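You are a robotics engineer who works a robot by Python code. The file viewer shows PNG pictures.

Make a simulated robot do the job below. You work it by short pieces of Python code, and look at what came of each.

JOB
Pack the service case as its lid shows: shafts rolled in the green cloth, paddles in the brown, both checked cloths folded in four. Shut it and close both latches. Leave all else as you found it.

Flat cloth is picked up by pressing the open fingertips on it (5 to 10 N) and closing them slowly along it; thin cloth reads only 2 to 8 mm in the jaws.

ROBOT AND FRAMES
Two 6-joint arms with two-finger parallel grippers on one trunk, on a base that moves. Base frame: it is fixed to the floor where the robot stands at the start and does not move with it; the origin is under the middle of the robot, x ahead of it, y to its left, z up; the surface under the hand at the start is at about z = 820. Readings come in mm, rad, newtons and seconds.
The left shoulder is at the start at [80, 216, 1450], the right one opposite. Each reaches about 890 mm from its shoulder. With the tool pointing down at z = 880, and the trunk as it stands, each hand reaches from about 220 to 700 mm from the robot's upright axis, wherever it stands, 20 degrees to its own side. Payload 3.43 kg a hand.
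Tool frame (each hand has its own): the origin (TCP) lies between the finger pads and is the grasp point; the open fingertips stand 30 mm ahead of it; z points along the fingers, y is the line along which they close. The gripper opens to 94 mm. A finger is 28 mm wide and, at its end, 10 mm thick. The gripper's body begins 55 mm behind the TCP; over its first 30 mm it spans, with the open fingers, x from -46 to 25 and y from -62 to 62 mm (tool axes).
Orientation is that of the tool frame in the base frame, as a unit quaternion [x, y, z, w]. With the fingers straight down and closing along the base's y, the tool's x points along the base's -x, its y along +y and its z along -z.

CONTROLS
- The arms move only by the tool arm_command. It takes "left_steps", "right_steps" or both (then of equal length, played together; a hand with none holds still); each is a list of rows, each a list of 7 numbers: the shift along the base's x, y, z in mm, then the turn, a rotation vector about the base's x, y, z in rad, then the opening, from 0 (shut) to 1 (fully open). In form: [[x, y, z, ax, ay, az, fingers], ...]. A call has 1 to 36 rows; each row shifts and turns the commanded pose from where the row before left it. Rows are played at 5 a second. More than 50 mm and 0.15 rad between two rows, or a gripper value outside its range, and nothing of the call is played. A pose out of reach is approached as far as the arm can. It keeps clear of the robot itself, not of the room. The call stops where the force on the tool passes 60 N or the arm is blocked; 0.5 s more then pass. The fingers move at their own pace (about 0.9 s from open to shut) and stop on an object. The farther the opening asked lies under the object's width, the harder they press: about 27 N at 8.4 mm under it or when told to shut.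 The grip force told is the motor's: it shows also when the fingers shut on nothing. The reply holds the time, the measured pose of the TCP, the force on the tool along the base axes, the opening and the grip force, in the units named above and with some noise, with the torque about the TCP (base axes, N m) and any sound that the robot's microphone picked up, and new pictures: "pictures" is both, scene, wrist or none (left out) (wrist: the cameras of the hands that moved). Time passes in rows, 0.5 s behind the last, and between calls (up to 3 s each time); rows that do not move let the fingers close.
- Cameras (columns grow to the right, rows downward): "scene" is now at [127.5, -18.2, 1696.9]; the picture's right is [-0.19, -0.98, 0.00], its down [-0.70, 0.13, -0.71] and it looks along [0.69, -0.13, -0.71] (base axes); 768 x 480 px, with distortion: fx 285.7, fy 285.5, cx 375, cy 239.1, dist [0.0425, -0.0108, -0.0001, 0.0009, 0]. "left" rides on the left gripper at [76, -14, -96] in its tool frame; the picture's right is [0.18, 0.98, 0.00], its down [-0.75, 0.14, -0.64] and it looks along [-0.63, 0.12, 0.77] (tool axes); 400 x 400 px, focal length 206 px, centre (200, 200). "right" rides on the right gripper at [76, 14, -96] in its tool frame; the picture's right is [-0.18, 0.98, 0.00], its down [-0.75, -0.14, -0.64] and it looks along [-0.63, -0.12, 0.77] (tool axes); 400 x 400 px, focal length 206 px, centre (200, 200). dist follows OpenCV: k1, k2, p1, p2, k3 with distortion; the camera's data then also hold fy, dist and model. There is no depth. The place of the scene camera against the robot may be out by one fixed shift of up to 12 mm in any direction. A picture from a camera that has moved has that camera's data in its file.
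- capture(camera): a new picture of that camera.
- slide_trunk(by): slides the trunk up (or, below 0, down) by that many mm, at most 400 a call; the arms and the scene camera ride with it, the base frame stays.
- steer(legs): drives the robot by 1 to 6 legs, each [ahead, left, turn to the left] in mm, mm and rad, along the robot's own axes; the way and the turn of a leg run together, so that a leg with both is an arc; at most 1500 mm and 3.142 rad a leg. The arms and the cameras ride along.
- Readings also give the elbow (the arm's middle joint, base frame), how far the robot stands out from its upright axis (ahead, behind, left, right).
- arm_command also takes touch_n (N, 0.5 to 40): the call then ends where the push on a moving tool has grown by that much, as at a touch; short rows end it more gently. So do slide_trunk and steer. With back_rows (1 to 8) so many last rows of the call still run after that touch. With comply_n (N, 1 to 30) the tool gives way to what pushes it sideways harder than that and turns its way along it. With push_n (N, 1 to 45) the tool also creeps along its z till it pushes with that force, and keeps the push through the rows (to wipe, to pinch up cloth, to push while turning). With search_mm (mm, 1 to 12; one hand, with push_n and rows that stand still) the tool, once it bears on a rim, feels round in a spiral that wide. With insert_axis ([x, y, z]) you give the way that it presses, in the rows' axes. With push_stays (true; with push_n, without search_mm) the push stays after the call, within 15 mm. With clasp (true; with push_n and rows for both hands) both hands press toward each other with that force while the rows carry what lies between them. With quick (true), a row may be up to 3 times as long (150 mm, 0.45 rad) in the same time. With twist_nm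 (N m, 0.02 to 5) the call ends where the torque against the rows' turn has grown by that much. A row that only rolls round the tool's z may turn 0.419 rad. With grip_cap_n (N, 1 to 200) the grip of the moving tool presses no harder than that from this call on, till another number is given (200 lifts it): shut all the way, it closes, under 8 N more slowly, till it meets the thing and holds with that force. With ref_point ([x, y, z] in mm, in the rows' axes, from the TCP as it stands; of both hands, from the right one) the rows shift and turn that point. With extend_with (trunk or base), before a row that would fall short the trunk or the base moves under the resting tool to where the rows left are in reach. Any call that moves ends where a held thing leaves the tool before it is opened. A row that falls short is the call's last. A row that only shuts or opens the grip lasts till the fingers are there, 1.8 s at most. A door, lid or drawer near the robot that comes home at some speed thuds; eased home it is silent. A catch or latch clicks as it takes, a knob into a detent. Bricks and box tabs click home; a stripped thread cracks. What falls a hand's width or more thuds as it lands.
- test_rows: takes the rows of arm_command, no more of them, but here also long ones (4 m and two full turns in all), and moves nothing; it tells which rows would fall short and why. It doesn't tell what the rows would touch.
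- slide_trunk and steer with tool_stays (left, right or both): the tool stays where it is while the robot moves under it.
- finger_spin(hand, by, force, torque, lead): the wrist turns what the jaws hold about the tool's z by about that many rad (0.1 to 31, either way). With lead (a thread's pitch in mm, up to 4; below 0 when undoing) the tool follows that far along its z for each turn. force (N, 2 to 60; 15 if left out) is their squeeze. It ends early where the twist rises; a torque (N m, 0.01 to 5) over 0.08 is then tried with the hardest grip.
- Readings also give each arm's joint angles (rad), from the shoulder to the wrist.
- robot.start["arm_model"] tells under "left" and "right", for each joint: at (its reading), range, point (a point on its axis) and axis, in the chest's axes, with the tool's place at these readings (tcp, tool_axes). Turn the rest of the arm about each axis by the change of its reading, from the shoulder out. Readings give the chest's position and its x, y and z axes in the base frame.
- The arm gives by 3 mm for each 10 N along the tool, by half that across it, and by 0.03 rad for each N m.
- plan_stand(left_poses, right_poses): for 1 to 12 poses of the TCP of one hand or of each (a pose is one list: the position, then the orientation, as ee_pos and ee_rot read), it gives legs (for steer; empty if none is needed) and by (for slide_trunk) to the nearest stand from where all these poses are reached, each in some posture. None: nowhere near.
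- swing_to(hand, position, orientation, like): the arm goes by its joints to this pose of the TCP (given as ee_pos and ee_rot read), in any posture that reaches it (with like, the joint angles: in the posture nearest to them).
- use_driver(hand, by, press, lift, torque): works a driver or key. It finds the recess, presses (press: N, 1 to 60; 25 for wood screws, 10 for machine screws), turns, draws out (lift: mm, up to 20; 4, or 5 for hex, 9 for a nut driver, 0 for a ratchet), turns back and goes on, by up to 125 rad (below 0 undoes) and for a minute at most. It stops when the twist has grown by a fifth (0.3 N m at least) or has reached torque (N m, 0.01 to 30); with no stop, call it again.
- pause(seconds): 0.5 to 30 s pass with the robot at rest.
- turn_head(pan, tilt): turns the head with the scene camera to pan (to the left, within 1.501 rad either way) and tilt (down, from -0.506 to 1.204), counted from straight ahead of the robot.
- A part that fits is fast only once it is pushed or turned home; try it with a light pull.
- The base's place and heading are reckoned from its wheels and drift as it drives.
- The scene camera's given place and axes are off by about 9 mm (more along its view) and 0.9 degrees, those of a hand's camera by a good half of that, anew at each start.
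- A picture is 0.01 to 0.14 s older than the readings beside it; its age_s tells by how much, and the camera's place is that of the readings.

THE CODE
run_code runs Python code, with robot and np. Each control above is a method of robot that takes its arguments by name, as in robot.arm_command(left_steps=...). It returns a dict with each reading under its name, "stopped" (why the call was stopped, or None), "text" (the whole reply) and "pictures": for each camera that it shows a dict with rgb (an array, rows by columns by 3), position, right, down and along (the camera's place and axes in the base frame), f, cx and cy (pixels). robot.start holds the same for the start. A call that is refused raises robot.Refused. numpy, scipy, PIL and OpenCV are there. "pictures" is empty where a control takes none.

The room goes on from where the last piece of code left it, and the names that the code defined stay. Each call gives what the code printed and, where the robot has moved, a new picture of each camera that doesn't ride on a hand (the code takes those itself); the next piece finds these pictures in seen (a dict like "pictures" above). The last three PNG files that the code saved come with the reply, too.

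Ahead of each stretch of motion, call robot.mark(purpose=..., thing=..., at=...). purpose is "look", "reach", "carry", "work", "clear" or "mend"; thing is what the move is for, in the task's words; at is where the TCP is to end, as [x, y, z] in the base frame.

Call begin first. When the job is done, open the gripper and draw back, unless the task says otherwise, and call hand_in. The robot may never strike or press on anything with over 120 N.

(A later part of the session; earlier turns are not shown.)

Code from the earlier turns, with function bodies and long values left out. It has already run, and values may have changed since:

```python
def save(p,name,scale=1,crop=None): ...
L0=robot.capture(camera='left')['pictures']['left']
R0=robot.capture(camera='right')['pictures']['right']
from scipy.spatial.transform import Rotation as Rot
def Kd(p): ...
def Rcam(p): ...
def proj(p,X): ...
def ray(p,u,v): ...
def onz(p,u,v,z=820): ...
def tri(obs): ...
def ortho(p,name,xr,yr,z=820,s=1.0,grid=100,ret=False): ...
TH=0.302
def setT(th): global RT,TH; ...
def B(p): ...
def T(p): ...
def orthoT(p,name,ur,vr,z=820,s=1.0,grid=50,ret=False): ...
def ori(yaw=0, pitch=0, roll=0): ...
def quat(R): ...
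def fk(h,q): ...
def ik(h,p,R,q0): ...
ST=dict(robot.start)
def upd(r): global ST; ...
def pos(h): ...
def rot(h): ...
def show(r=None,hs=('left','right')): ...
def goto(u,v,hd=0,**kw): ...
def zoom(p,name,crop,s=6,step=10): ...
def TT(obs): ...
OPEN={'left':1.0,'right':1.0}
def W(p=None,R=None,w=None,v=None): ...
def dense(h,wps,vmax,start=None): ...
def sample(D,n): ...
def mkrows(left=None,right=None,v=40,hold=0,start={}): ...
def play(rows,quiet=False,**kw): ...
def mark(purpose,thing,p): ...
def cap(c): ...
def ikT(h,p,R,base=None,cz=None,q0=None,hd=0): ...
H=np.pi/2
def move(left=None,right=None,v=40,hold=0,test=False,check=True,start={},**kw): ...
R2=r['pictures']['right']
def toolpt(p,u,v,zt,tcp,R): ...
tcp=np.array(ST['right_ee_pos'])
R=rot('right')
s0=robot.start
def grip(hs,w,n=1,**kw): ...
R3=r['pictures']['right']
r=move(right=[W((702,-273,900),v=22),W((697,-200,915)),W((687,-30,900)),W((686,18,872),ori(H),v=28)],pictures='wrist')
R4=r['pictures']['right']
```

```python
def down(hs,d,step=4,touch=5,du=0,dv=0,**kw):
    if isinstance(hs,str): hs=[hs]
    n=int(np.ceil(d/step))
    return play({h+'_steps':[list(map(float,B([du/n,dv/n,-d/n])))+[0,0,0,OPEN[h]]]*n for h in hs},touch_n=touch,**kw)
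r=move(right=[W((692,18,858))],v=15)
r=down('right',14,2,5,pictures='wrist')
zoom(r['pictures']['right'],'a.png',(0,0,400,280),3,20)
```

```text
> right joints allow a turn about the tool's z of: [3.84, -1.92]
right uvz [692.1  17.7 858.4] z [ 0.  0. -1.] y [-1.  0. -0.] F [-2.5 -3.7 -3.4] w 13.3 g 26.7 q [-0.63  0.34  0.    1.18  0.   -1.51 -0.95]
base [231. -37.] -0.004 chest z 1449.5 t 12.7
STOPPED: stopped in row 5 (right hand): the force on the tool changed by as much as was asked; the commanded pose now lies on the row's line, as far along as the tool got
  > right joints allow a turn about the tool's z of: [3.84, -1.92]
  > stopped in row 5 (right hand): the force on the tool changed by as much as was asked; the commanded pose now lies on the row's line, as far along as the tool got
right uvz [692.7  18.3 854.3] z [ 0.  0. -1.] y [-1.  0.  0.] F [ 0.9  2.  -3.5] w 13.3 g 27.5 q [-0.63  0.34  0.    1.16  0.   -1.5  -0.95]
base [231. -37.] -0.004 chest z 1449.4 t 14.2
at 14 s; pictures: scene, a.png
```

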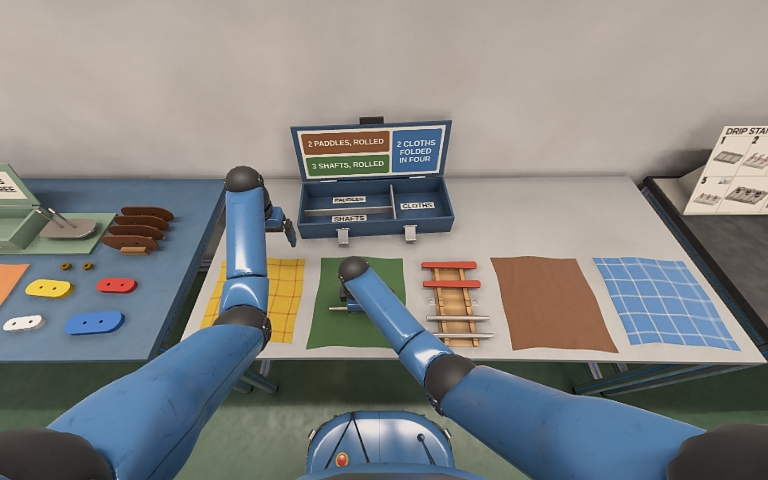

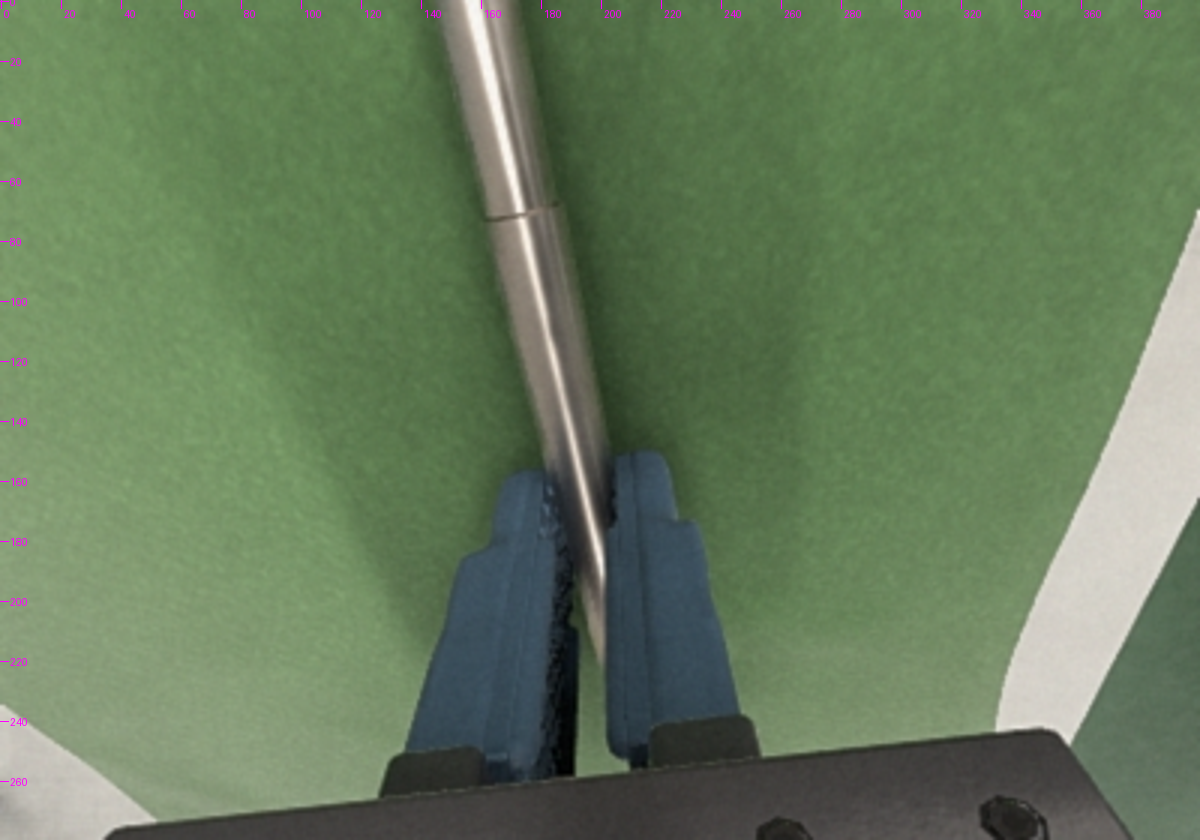

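```python
def show(r=None,hs=('left','right')):
    if r is not None:
        upd(r)
        if r.get('stopped'): print('STOPPED:',r['stopped'][:160])
        for l in r['text'].split('\n'):
            if not l.startswith(('left_','right_','t:','trunk travel','robot x','stands out','chest','head pan','pictures','at ','stopped in')) and 'joints allow a turn' not in l: print('  >',l)
    for h in hs:
        R=RT.T@rot(h)
        print(h,'uvz',pos(h).round(1),'z',R[:,2].round(2),'y',R[:,1].round(2),'F',T(ST[h+'_force']).round(1),'w',ST[h+'_width'],'g',ST[h+'_gripper_force'],'q',np.round(ST[h+'_joint angles'],2))
def where():
    b=ST['robot x, y, heading']; print('base',T([b[0],b[1],0])[:2].round(0),round(b[2]-TH,3),'chest z',ST['chest position'][2],'t',ST['t'])
mark('clear','shaft',(692,18,895))
grip('right',19,2)
mark('reach','second shaft',(654,-273,870))
r=move(right=[W((692,18,888),v=20),W((680,-60,912),w=32),W((656,-240,912)),W((654,-273,895),v=25),W((654,-273,870),ori(H),v=20)],pictures='both')
zoom(r['pictures']['right'],'a.png',(0,0,400,280),3,20)
orthoT(r['pictures']['scene'],'b.png',(520,920),(-420,220),828,2,50)
```

```text
right uvz [692.   18.3 854.2] z [-0.01  0.   -1.  ] y [-1.    0.    0.01] F [-0.4  1.4 -1.6] w 19.2 g 0.0 q [-0.63  0.34  0.    1.15  0.   -1.5  -0.95]
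right uvz [ 653.9 -273.5  869.5] z [ 0. -0. -1.] y [-1.  0. -0.] F [-0.8  0.4 -1.3] w 32.5 g 0.1 q [ 0.04 -0.04  0.    1.69 -0.   -1.65 -1.62]
at 18 s; pictures: scene, a.png, b.png
```

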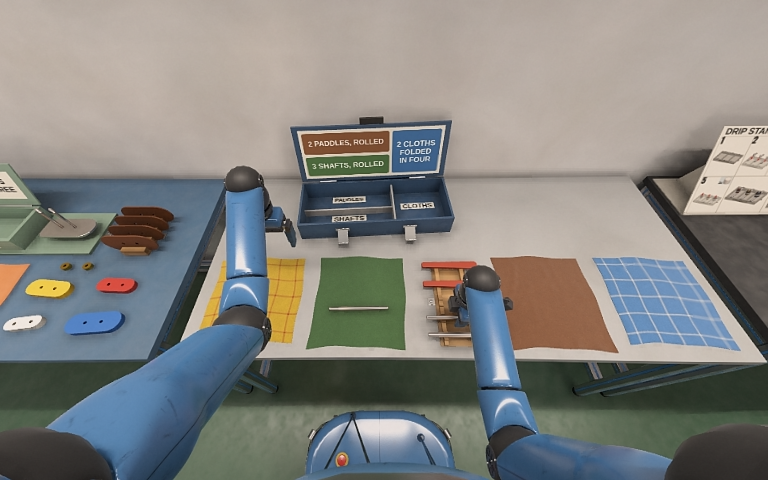

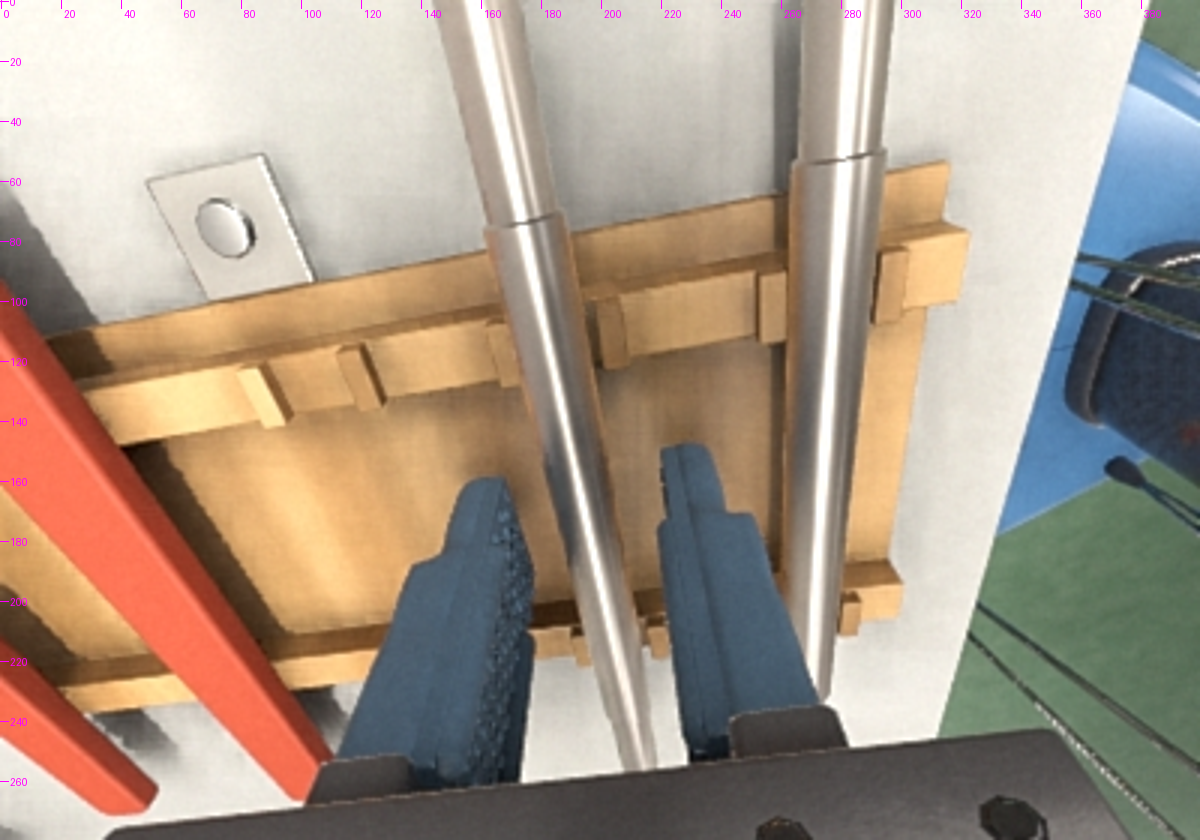

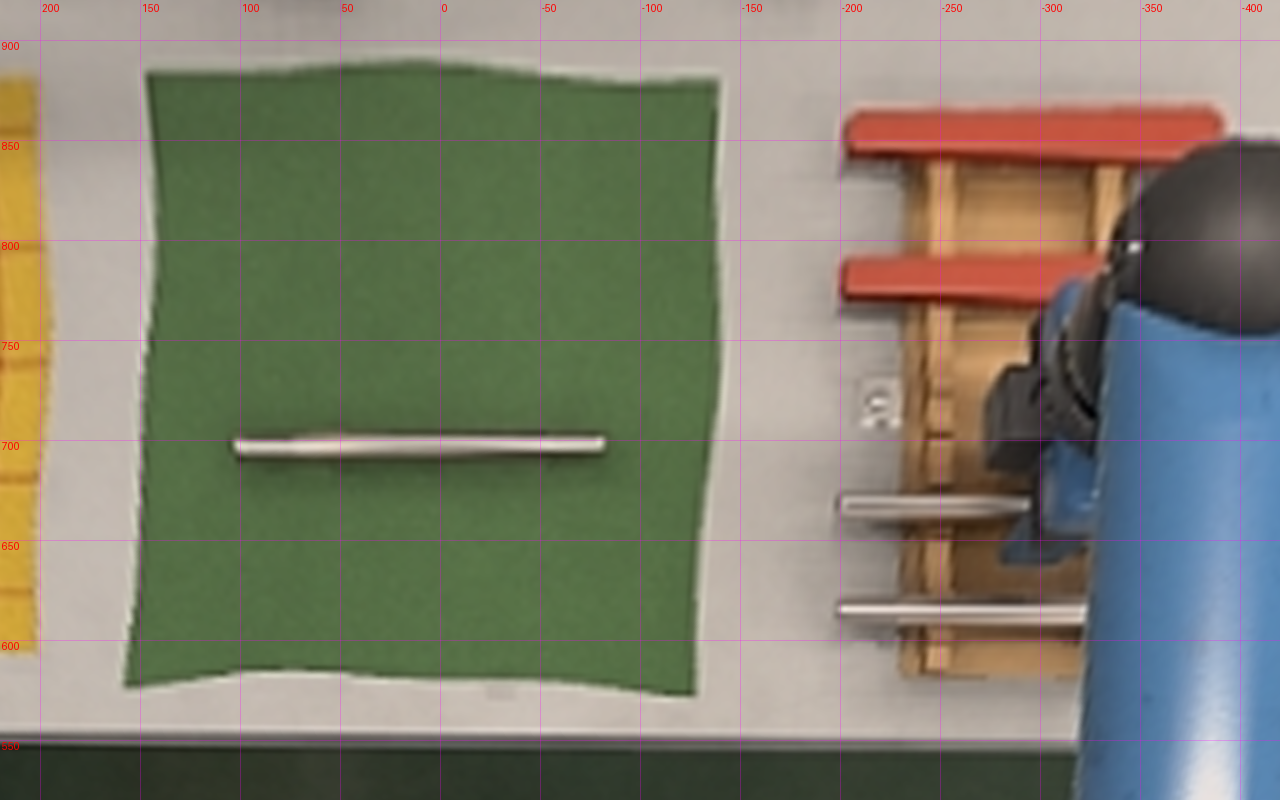

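```python
grip('right',0)
mark('carry','second shaft',(664,17,854))
r=move(right=[W((654,-273,898),v=22),W((657,-200,910)),W((663,-25,895)),W((664,17,872),v=25),W((664,17,854),ori(H),v=10)],pictures='wrist')
zoom(r['pictures']['right'],'a.png',(0,0,400,280),3,20)
```

```text
right uvz [ 654.  -273.5  870.3] z [ 0. -0. -1.] y [-1.  0. -0.] F [ 0.5  0.4 -0.4] w 13.3 g 26.8 q [ 0.04 -0.04  0.    1.69 -0.   -1.65 -1.62]
right uvz [664.5  18.1 854.7] z [ 0. -0. -1.] y [-1.  0. -0.] F [-1.5  0.7  3. ] w 13.3 g 27.0 q [-0.66  0.27  0.    1.26 -0.   -1.53 -0.91]
at 22 s; pictures: scene, a.png
```

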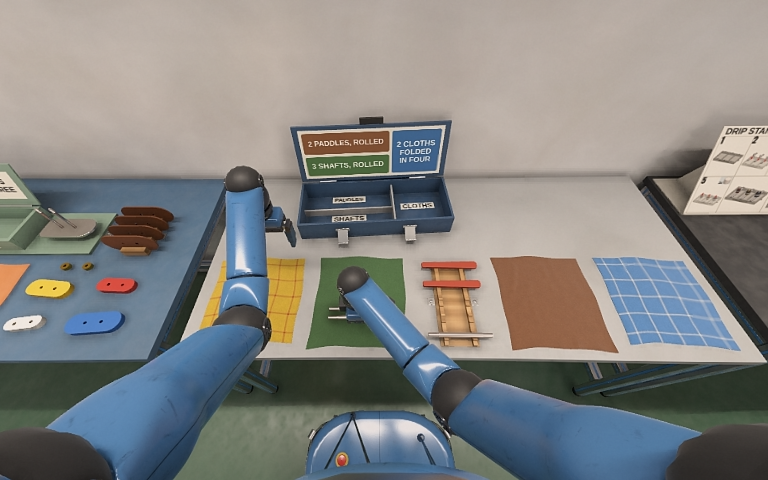

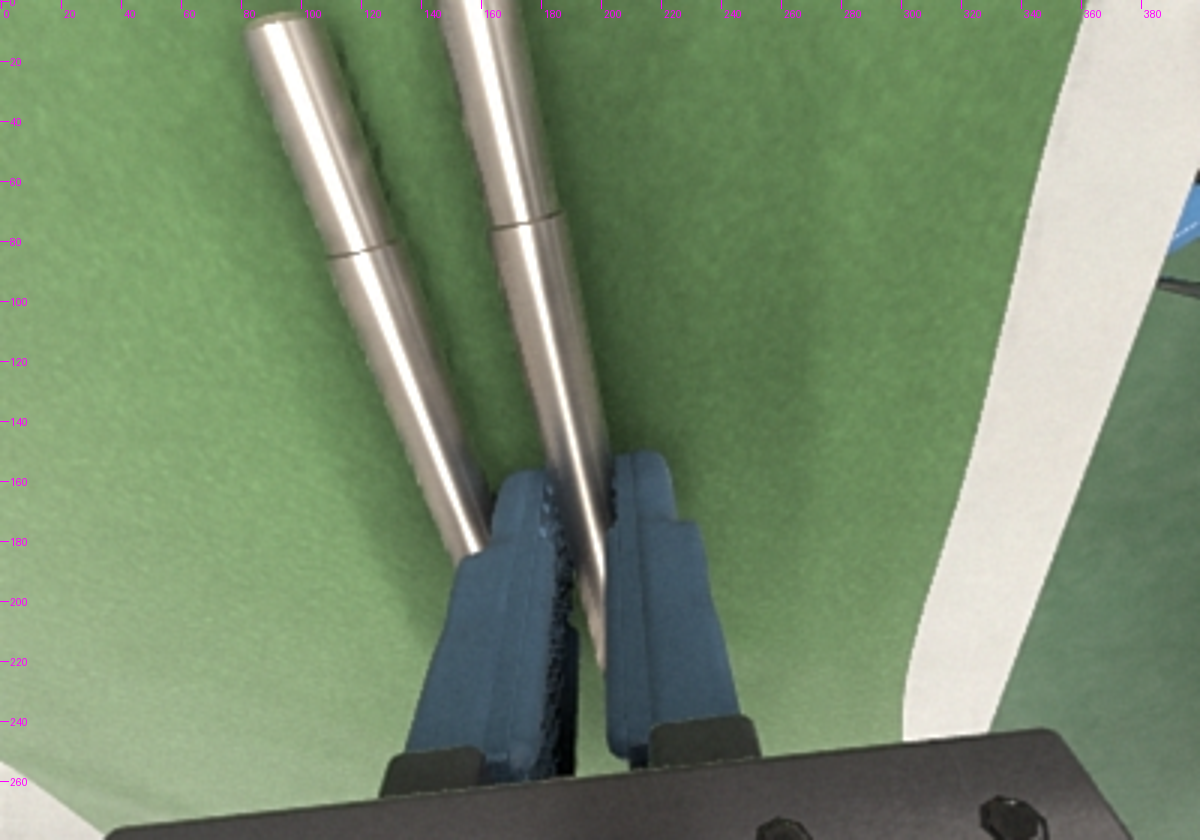

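```python
mark('clear','second shaft',(664,18,888))
grip('right',18,2)
mark('reach','third shaft',(604,-272,870))
r=move(right=[W((664,18,888),v=18,w=18),W((650,-60,912),w=32),W((608,-240,912)),W((604,-272,895),v=25),W((604,-272,870),ori(H),v=20)],pictures='both')
orthoT(r['pictures']['scene'],'b.png',(520,920),(-420,220),828,2,50)
grip('right',0)
assert 11<ST['right_width']<15
mark('carry','third shaft',(637,18,854))
r=move(right=[W((604,-272,898),v=22),W((612,-200,910)),W((634,-25,895)),W((637,18,872),v=25),W((637,18,854.5),ori(H),v=10)],pictures='wrist')
zoom(r['pictures']['right'],'a.png',(0,0,400,280),3,20)
```

```text
right uvz [664.9  18.3 854.6] z [ 0. -0. -1.] y [-1.  0. -0.] F [-1.4  1.4 -1.6] w 18.5 g 0.1 q [-0.66  0.27  0.    1.26 -0.   -1.53 -0.91]
right uvz [ 603.4 -272.6  869. ] z [ 0. -0. -1.] y [-1.  0. -0.] F [-0.4  0.2 -1.3] w 31.5 g 0.0 q [ 0.05 -0.18  0.    1.82  0.   -1.65 -1.63]
right uvz [ 603.6 -272.6  868.7] z [ 0. -0. -1.] y [-1.  0. -0.] F [-0.8 -0.2 -2. ] w 13.3 g 26.8 q [ 0.05 -0.18  0.    1.82  0.   -1.64 -1.63]
right uvz [636.7  17.9 854.7] z [ 0.  0. -1.] y [-1.  0. -0.] F [-0.8  1.8 -3.4] w 13.3 g 27.2 q [-0.7   0.2   0.    1.36 -0.   -1.55 -0.87]
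at 30 s; pictures: scene, b.png, a.png
```

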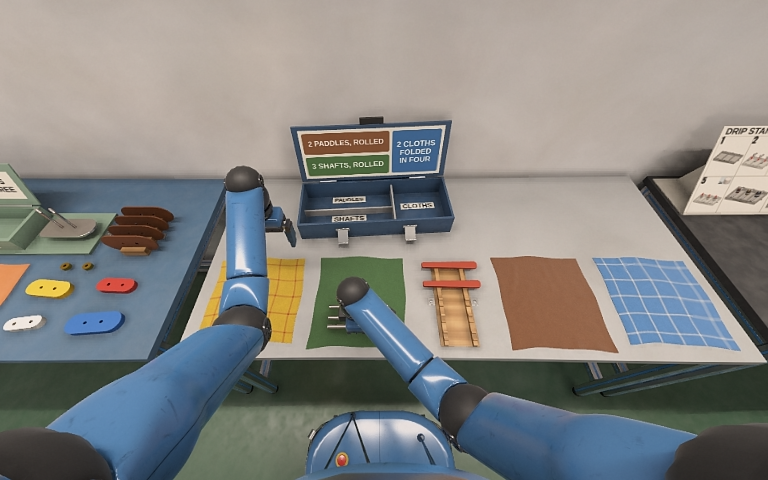

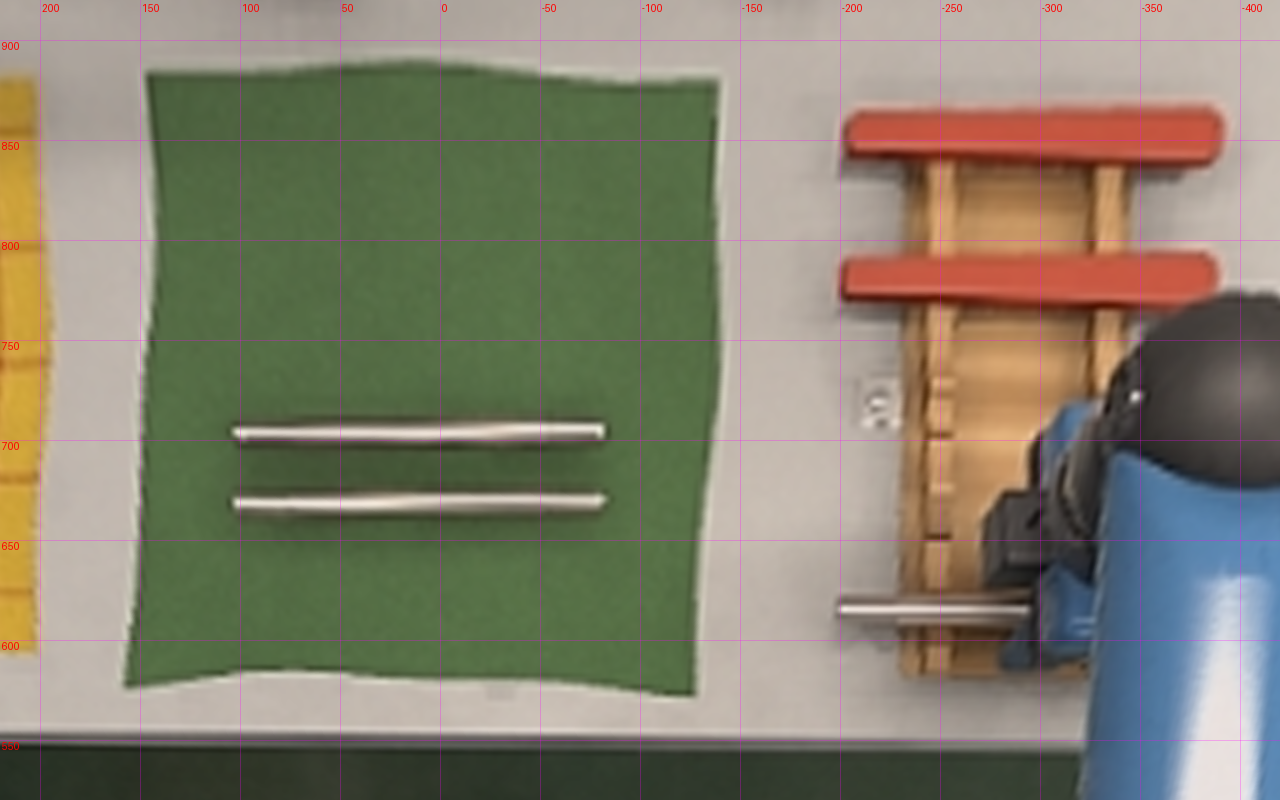

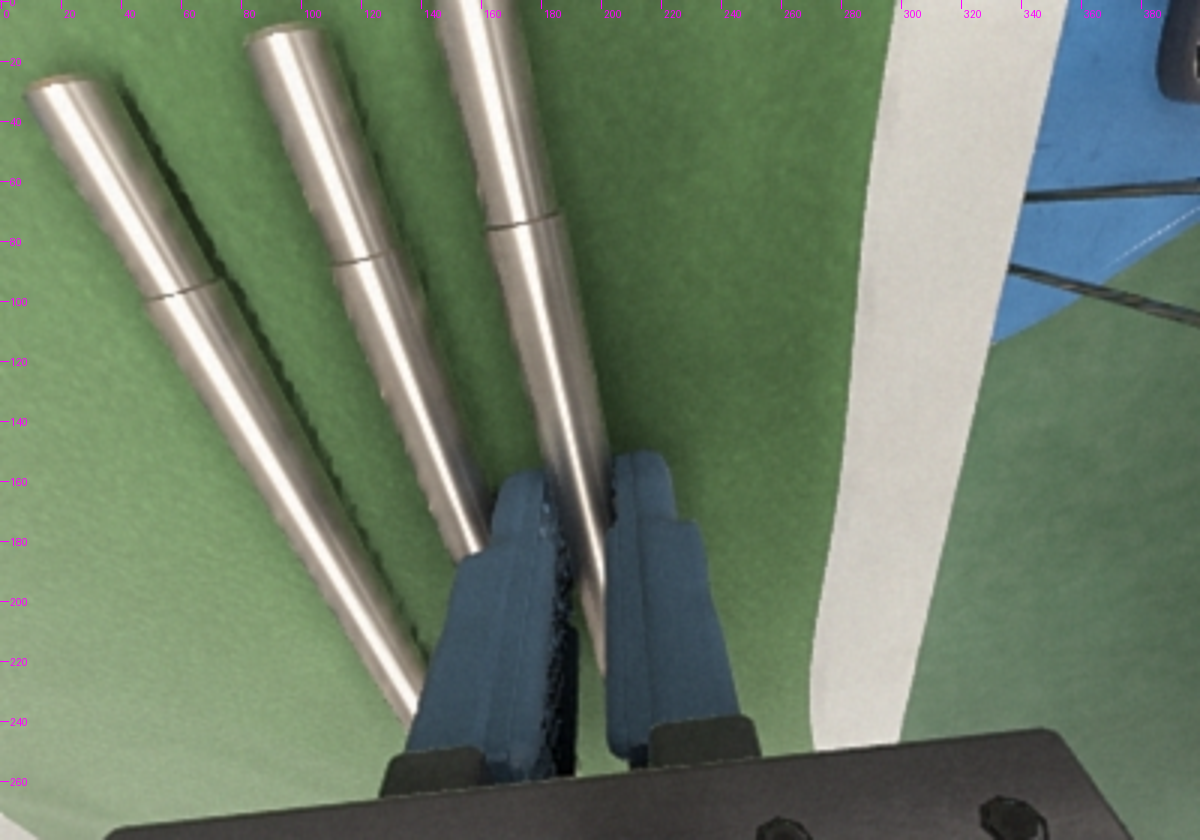

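```python
mark('clear','third shaft',(637,18,876))
grip('right',18,2)
mark('work','shafts: push them together',(671,18,857))
r=move(right=[W((637,18,875),v=12,w=18),W((655,18,880),w=60,v=8),W((670,18,878),w=94,v=6),W((670,18,857),ori(H),v=10)],pictures='wrist')
zoom(r['pictures']['right'],'a.png',(0,0,400,280),3,20)
rows=[[0,0,0,0,0,0,w/94] for w in np.linspace(88,43,10)]
r=play({'right_steps':rows},pictures='wrist')
zoom(r['pictures']['right'],'b.png',(0,0,400,280),3,20)
```

```text
right uvz [637.2  18.1 854.4] z [ 0. -0. -1.] y [-1.  0. -0.] F [-0.9  1.8 -0.6] w 18.5 g 0.1 q [-0.7   0.2   0.    1.35 -0.   -1.55 -0.87]
right uvz [669.9  17.7 857.9] z [-0.01  0.   -1.  ] y [-1.   -0.    0.01] F [ 0.4  1.6 -0.6] w 94.1 g 0.0 q [-0.65  0.28  0.    1.25  0.   -1.54 -0.92]
right uvz [669.8  18.  857.4] z [ 0.  0. -1.] y [-1. -0.  0.] F [ 0.5  1.8 -0.8] w 43.0 g 0.1 q [-0.66  0.28  0.    1.25  0.   -1.53 -0.92]
at 37 s; pictures: scene, a.png, b.png
```

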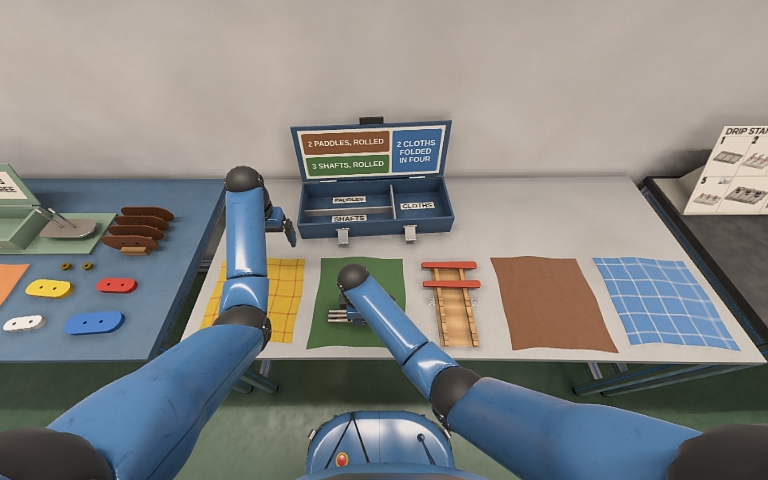

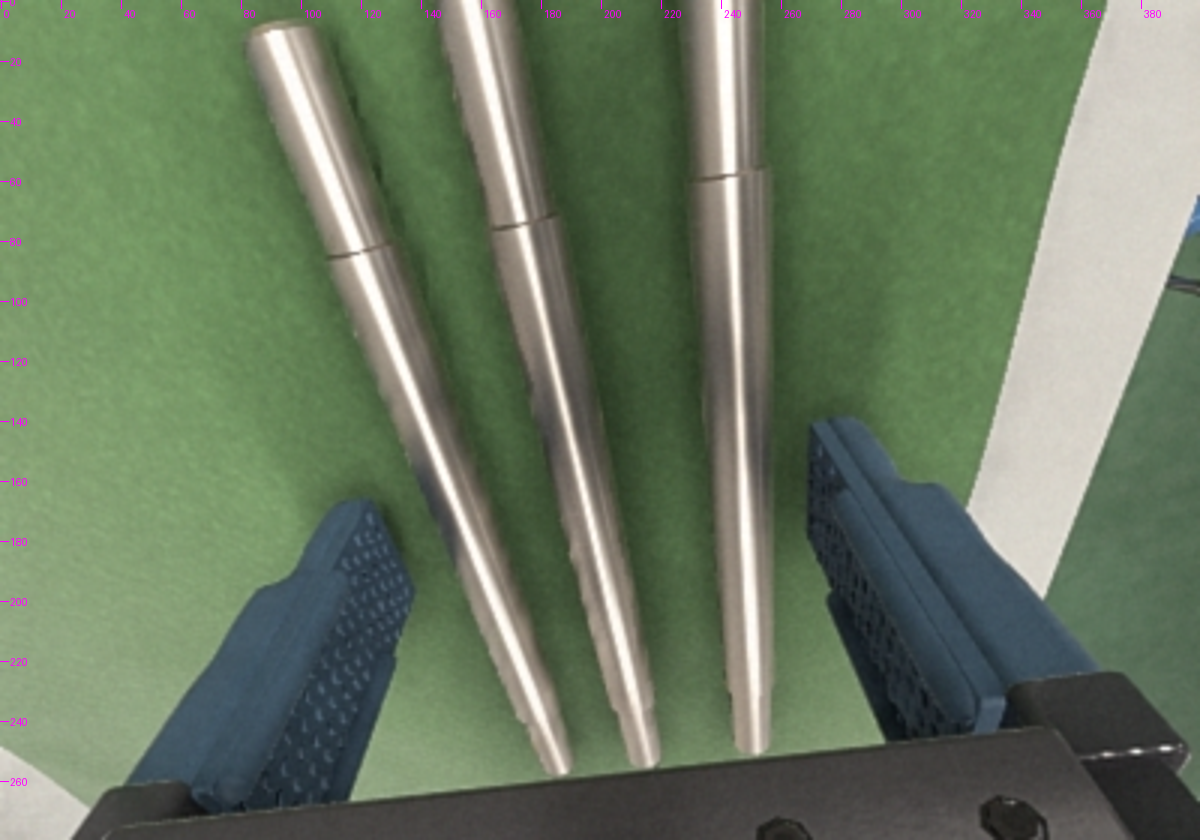

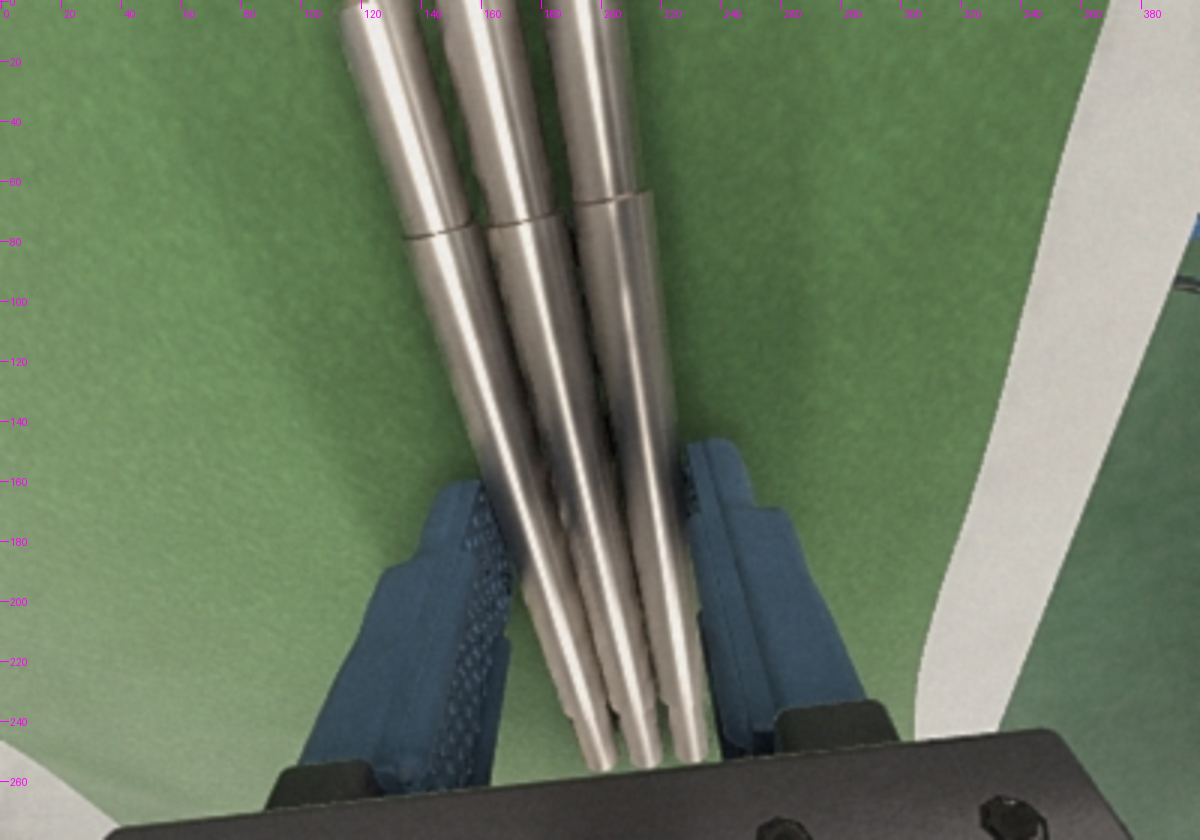

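```python
mark('reach','green cloth: near edge',(578,-60,853))
r=move(right=[W((670,18,862),w=50,v=4),W((668,16,885),v=15,w=50),W((600,-50,885),w=44),W((579,-60,866),ori(H),v=15,w=44)],
       left=[W((640,130,930),ori(-1.2),w=55),W((585,100,866),ori(-H),v=25,w=44)],pictures='wrist')
orthoT(r['pictures']['right'],'a.png',(520,760),(-160,80),823,3.5,20)
orthoT(r['pictures']['left'],'b.png',(520,760),(-40,200),823,3.5,20)
```

```text
left uvz [584.6 100.1 866.2] z [ 0.  0. -1.] y [ 1.   -0.01  0.  ] F [-1.5 -2.6  0.9] w 45.1 g 0.1 q [-0.27 -0.21  0.    1.84 -0.   -1.64 -1.3 ]
right uvz [578.6 -60.2 866.2] z [-0.01  0.   -1.  ] y [-1.   -0.    0.01] F [-0.7  1.9 -2.5] w 44.1 g 0.1 q [-0.63 -0.07  0.    1.71  0.   -1.65 -0.95]
at 41 s; pictures: scene, a.png, b.png
```

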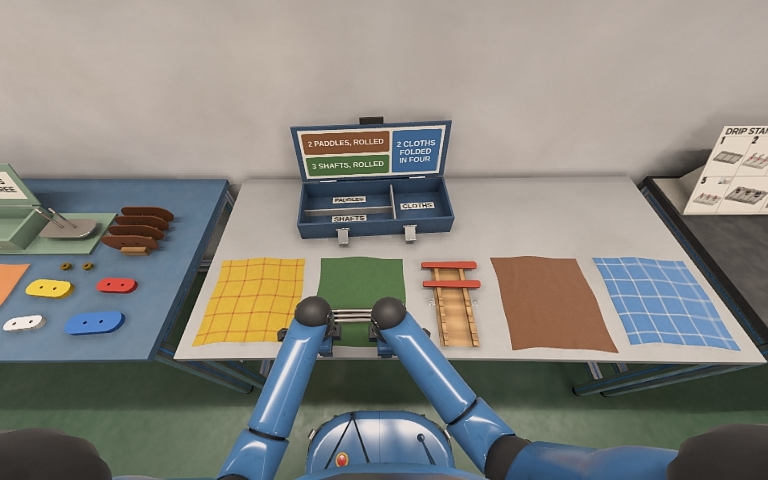

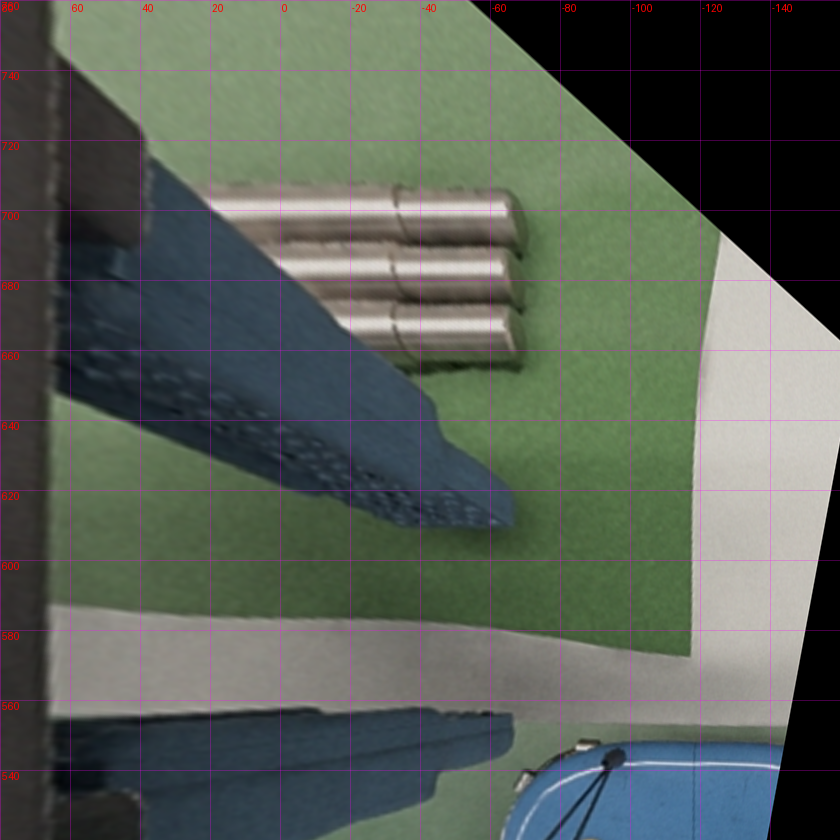

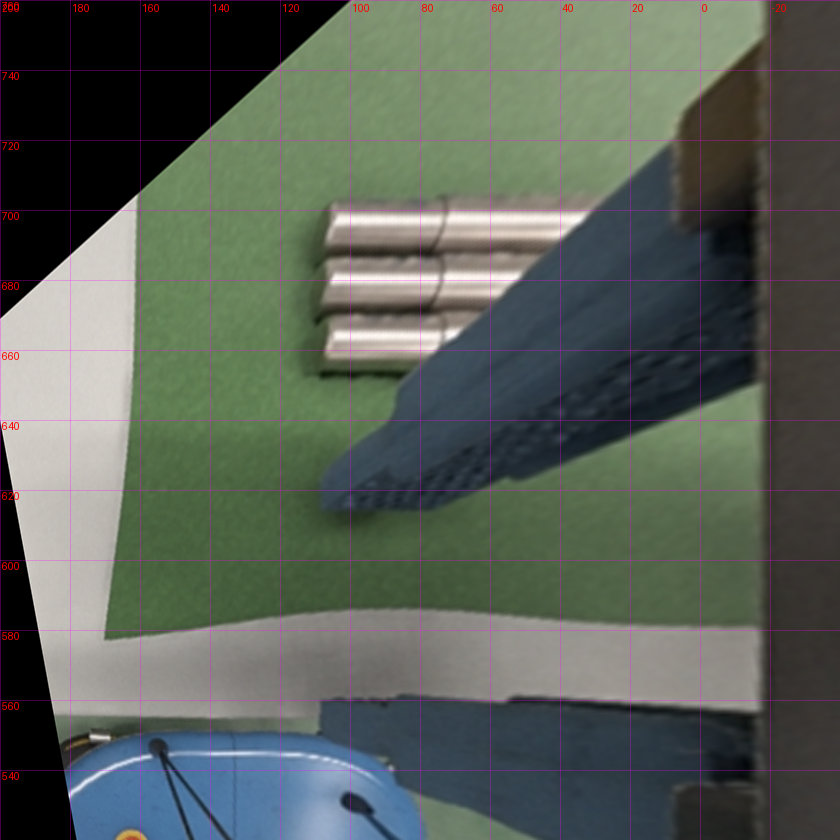

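```python
r=move(right=[W((587,-60,856),w=34)],left=[W((593,100,856),w=34)],v=8)
mark('work','green cloth: pinch the near edge',(587,-60,852))
def pinch(hs,w0,n=8,push=7,pre=4,post=2,**kw):
    if isinstance(hs,str): hs=[hs]
    ws=[w0]*pre+list(np.linspace(w0,0,n+1)[1:])+[0]*post
    return play({h+'_steps':[[0,0,0,0,0,0,float(min(1,w/94))] for w in ws] for h in hs},push_n=push,**kw)
r=pinch(['left','right'],34,pictures='wrist')
zoom(r['pictures']['right'],'a.png',(0,0,400,280),3,20)
zoom(r['pictures']['left'],'b.png',(0,0,400,280),3,20)
```

```text
left uvz [593.3  99.6 856. ] z [ 0.  0. -1.] y [ 1. -0.  0.] F [-1.8 -1.3 -0.7] w 33.9 g 0.0 q [-0.26 -0.18  0.    1.79  0.   -1.61 -1.31]
right uvz [587.6 -60.6 855.9] z [-0.01  0.   -1.  ] y [-1.   -0.    0.01] F [ 0.1  1.4 -0.7] w 33.9 g 0.0 q [-0.61 -0.04  0.    1.66  0.01 -1.61 -0.96]
left uvz [593.6  99.2 851.3] z [ 0. -0. -1.] y [1. 0. 0.] F [-2.  -2.1  7.9] w 2.4 g 4.3 q [-0.26 -0.18  0.    1.77  0.   -1.59 -1.3 ]
right uvz [588.  -59.5 851.1] z [ 0.    0.01 -1.  ] y [-1. -0. -0.] F [1.5 2.8 4.8] w 2.8 g 2.7 q [-0.62 -0.04  0.    1.64  0.   -1.59 -0.96]
at 50 s; pictures: scene, a.png, b.png
```

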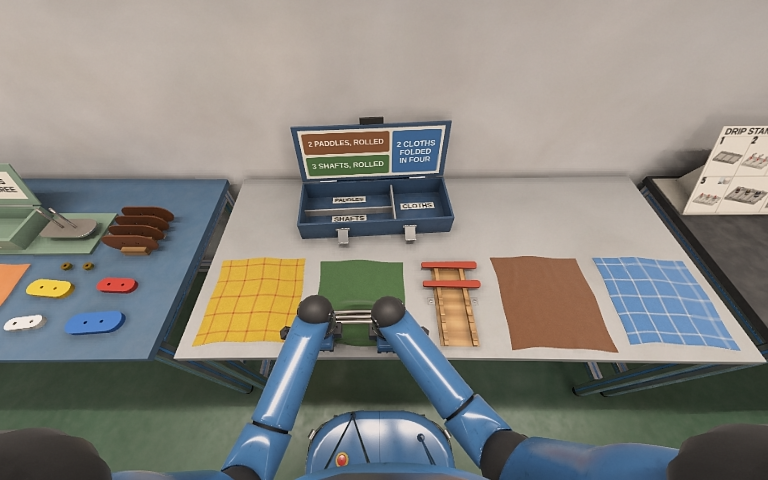

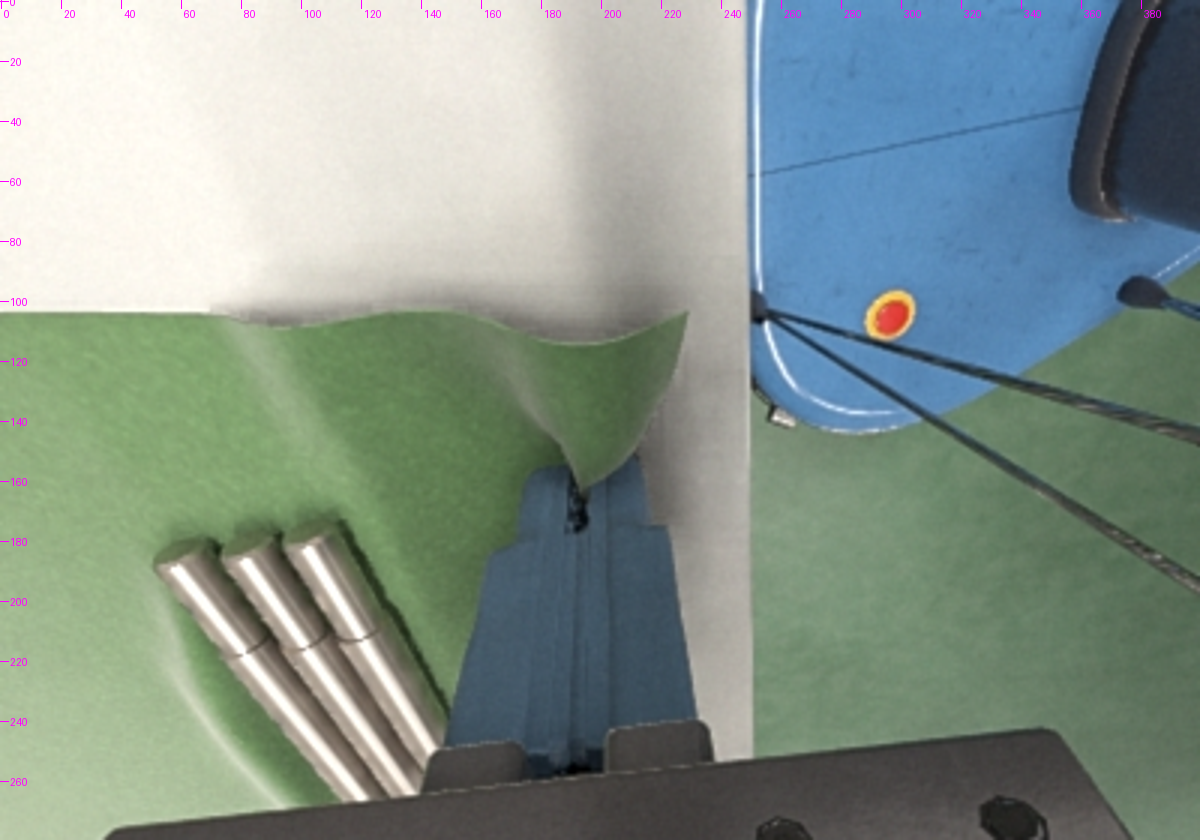

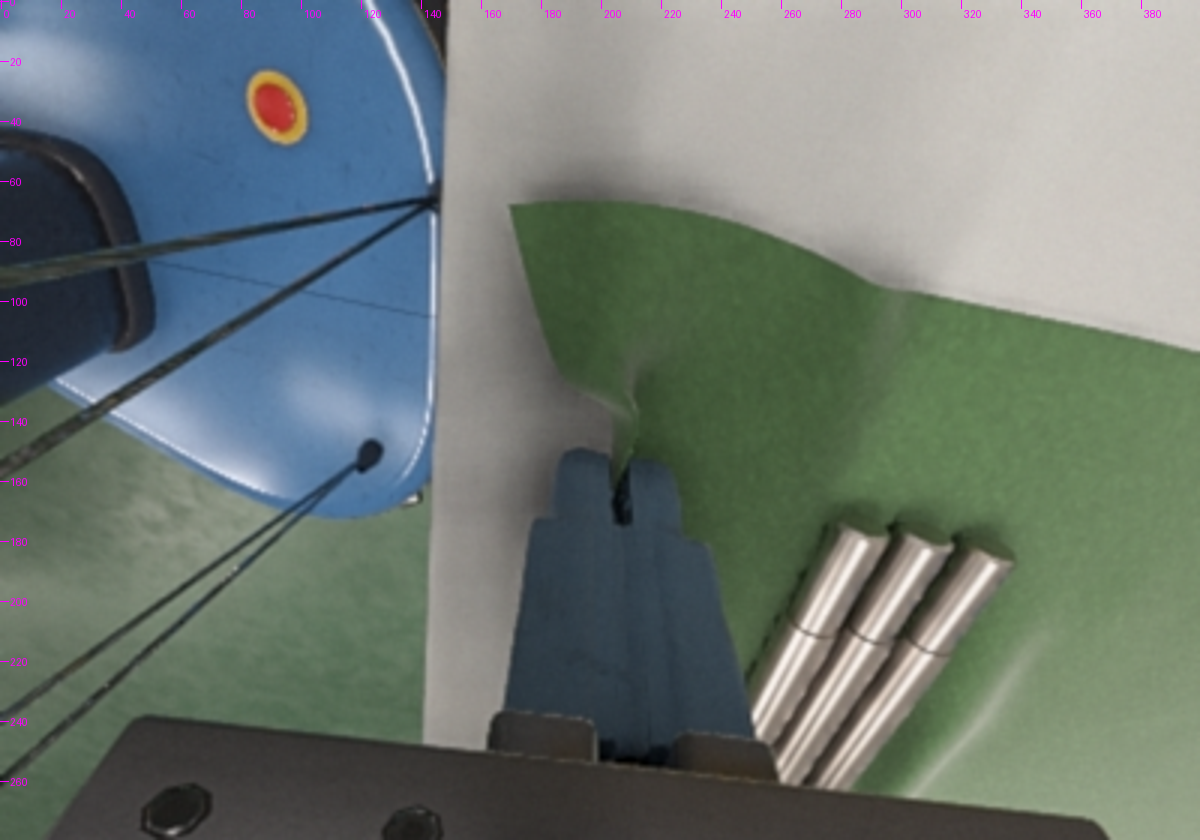

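```python
Ra=r['pictures']['right'];La=r['pictures']['left']
print([T(onz(Ra,*uv,831)).round(1) for uv in [(61,185),(84,182),(104,178)]])
print([T(onz(La,*uv,831)).round(1) for uv in [(287,177),(308,180),(329,185)]])
S=cap('scene'); zoom(S,'a.png',(280,240,440,370),7,10)
print(r['text'])
```

```text
[array([685.7, -70.2, 831. ]), array([668.4, -69.6, 831. ]), array([653.2, -70.2, 831. ])]
[array([651.7, 110.5, 831. ]), array([667. , 110.9, 831. ]), array([683.7, 109.8, 831. ])]
t: 49.8
left_ee_pos: [537.2, 271.3, 851.3]
left_ee_rot: [0.592, 0.806, 0.001, 0.002]
left_force: [-1.3, -2.6, 7.9]
left_mean force: [-1.04, -1.83, 6.62]
left_torque: [0.37, -0.04, -0.02]
left_width: 2.4
left_gripper_force: 4.3
left_joint angles: [-0.258, -0.176, 0.0, 1.768, 0.002, -1.59, -1.304]
left_elbow: [219.0, 260.0, 1086.0]
right_ee_pos: [579.1, 118.1, 851.1]
right_ee_rot: [0.806, -0.592, -0.002, -0.003]
right_force: [0.6, 3.1, 4.8]
right_mean force: [-0.11, 2.25, 6.54]
right_torque: [-0.09, 0.12, -0.01]
right_width: 2.8
right_gripper_force: 2.7
right_joint angles: [-0.616, -0.044, 0.0, 1.637, 0.005, -1.587, -0.962]
right_elbow: [385.0, -135.0, 1086.0]
left joints allow a turn about the tool's z of: [1.571, -4.189]
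right joints allow a turn about the tool's z of: [3.84, -1.92]
trunk travel left (down, up): [-781.0, 59.0]
robot x, y, heading: [231.2, 33.1, 0.298]
stands out: [410.0, 410.0, 340.0, 340.0]
chest position: [231.6, 30.7, 1449.4]
chest axes: [[0.9564, 0.2922, 0.0009], [-0.2922, 0.9564, 0.0], [-0.0009, -0.0003, 1.0]]
head pan, tilt: [-0.002, 0.948]
at 50 s; pictures: a.png
```

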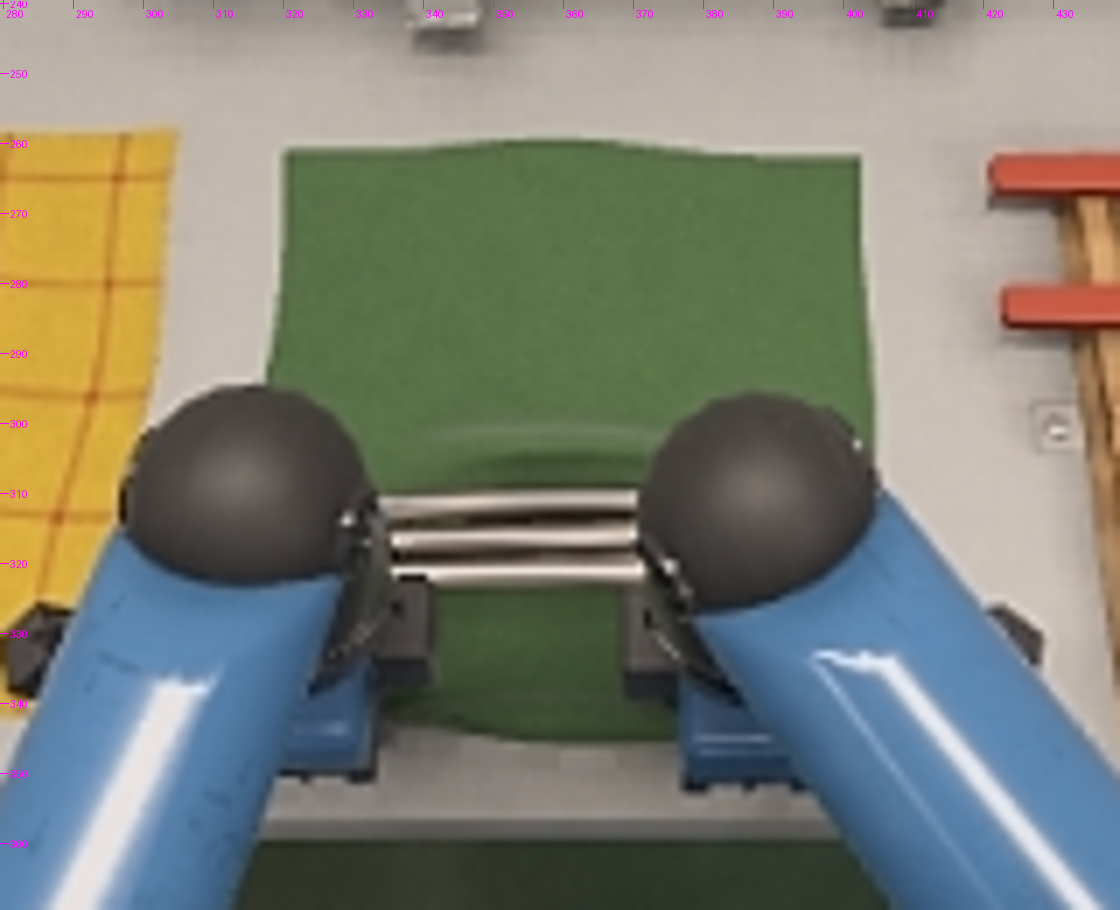

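```python
def tipW(u,v_,z,yaw,pitch=0,roll=0,w=None,v=None,off=30):
    R=ori(yaw,pitch,roll); zt=(RT.T@R)[:,2]
    return W(np.array([u,v_,z])-off*zt,R,w,v)
def tip(h): return pos(h)+30*(RT.T@rot(h))[:,2]
arc=[(598,848,0),(620,870,-0.05),(650,878,-0.15),(680,866,-0.3)]
mark('work','green cloth: fold the edge over the shafts',(690,-60,895))
r=move(right=[tipW(u,-60,z,H,p) for u,z,p in arc],left=[tipW(u+2,99,z,-H,p) for u,z,p in arc],v=14,pictures='wrist')
zoom(r['pictures']['right'],'a.png',(0,0,400,280),3,20)
zoom(r['pictures']['left'],'b.png',(0,0,400,280),3,20)
zoom(cap('scene'),'c.png',(280,240,440,370),7,10)
```

```text
left uvz [689.4  99.4 892.1] z [-0.29  0.   -0.96] y [ 0.96 -0.   -0.29] F [-0.8 -2.2 -1.4] w 2.4 g 3.8 q [-0.17  0.25  0.    1.38  0.05 -1.92 -1.4 ]
right uvz [687.9 -60.3 891.1] z [-0.3  -0.   -0.95] y [-0.95 -0.    0.3 ] F [-0.1  2.1 -0.5] w 2.1 g 27.4 q [-0.42  0.37  0.    1.2   0.12 -1.85 -1.14]
at 53 s; pictures: scene, a.png, b.png, c.png
```

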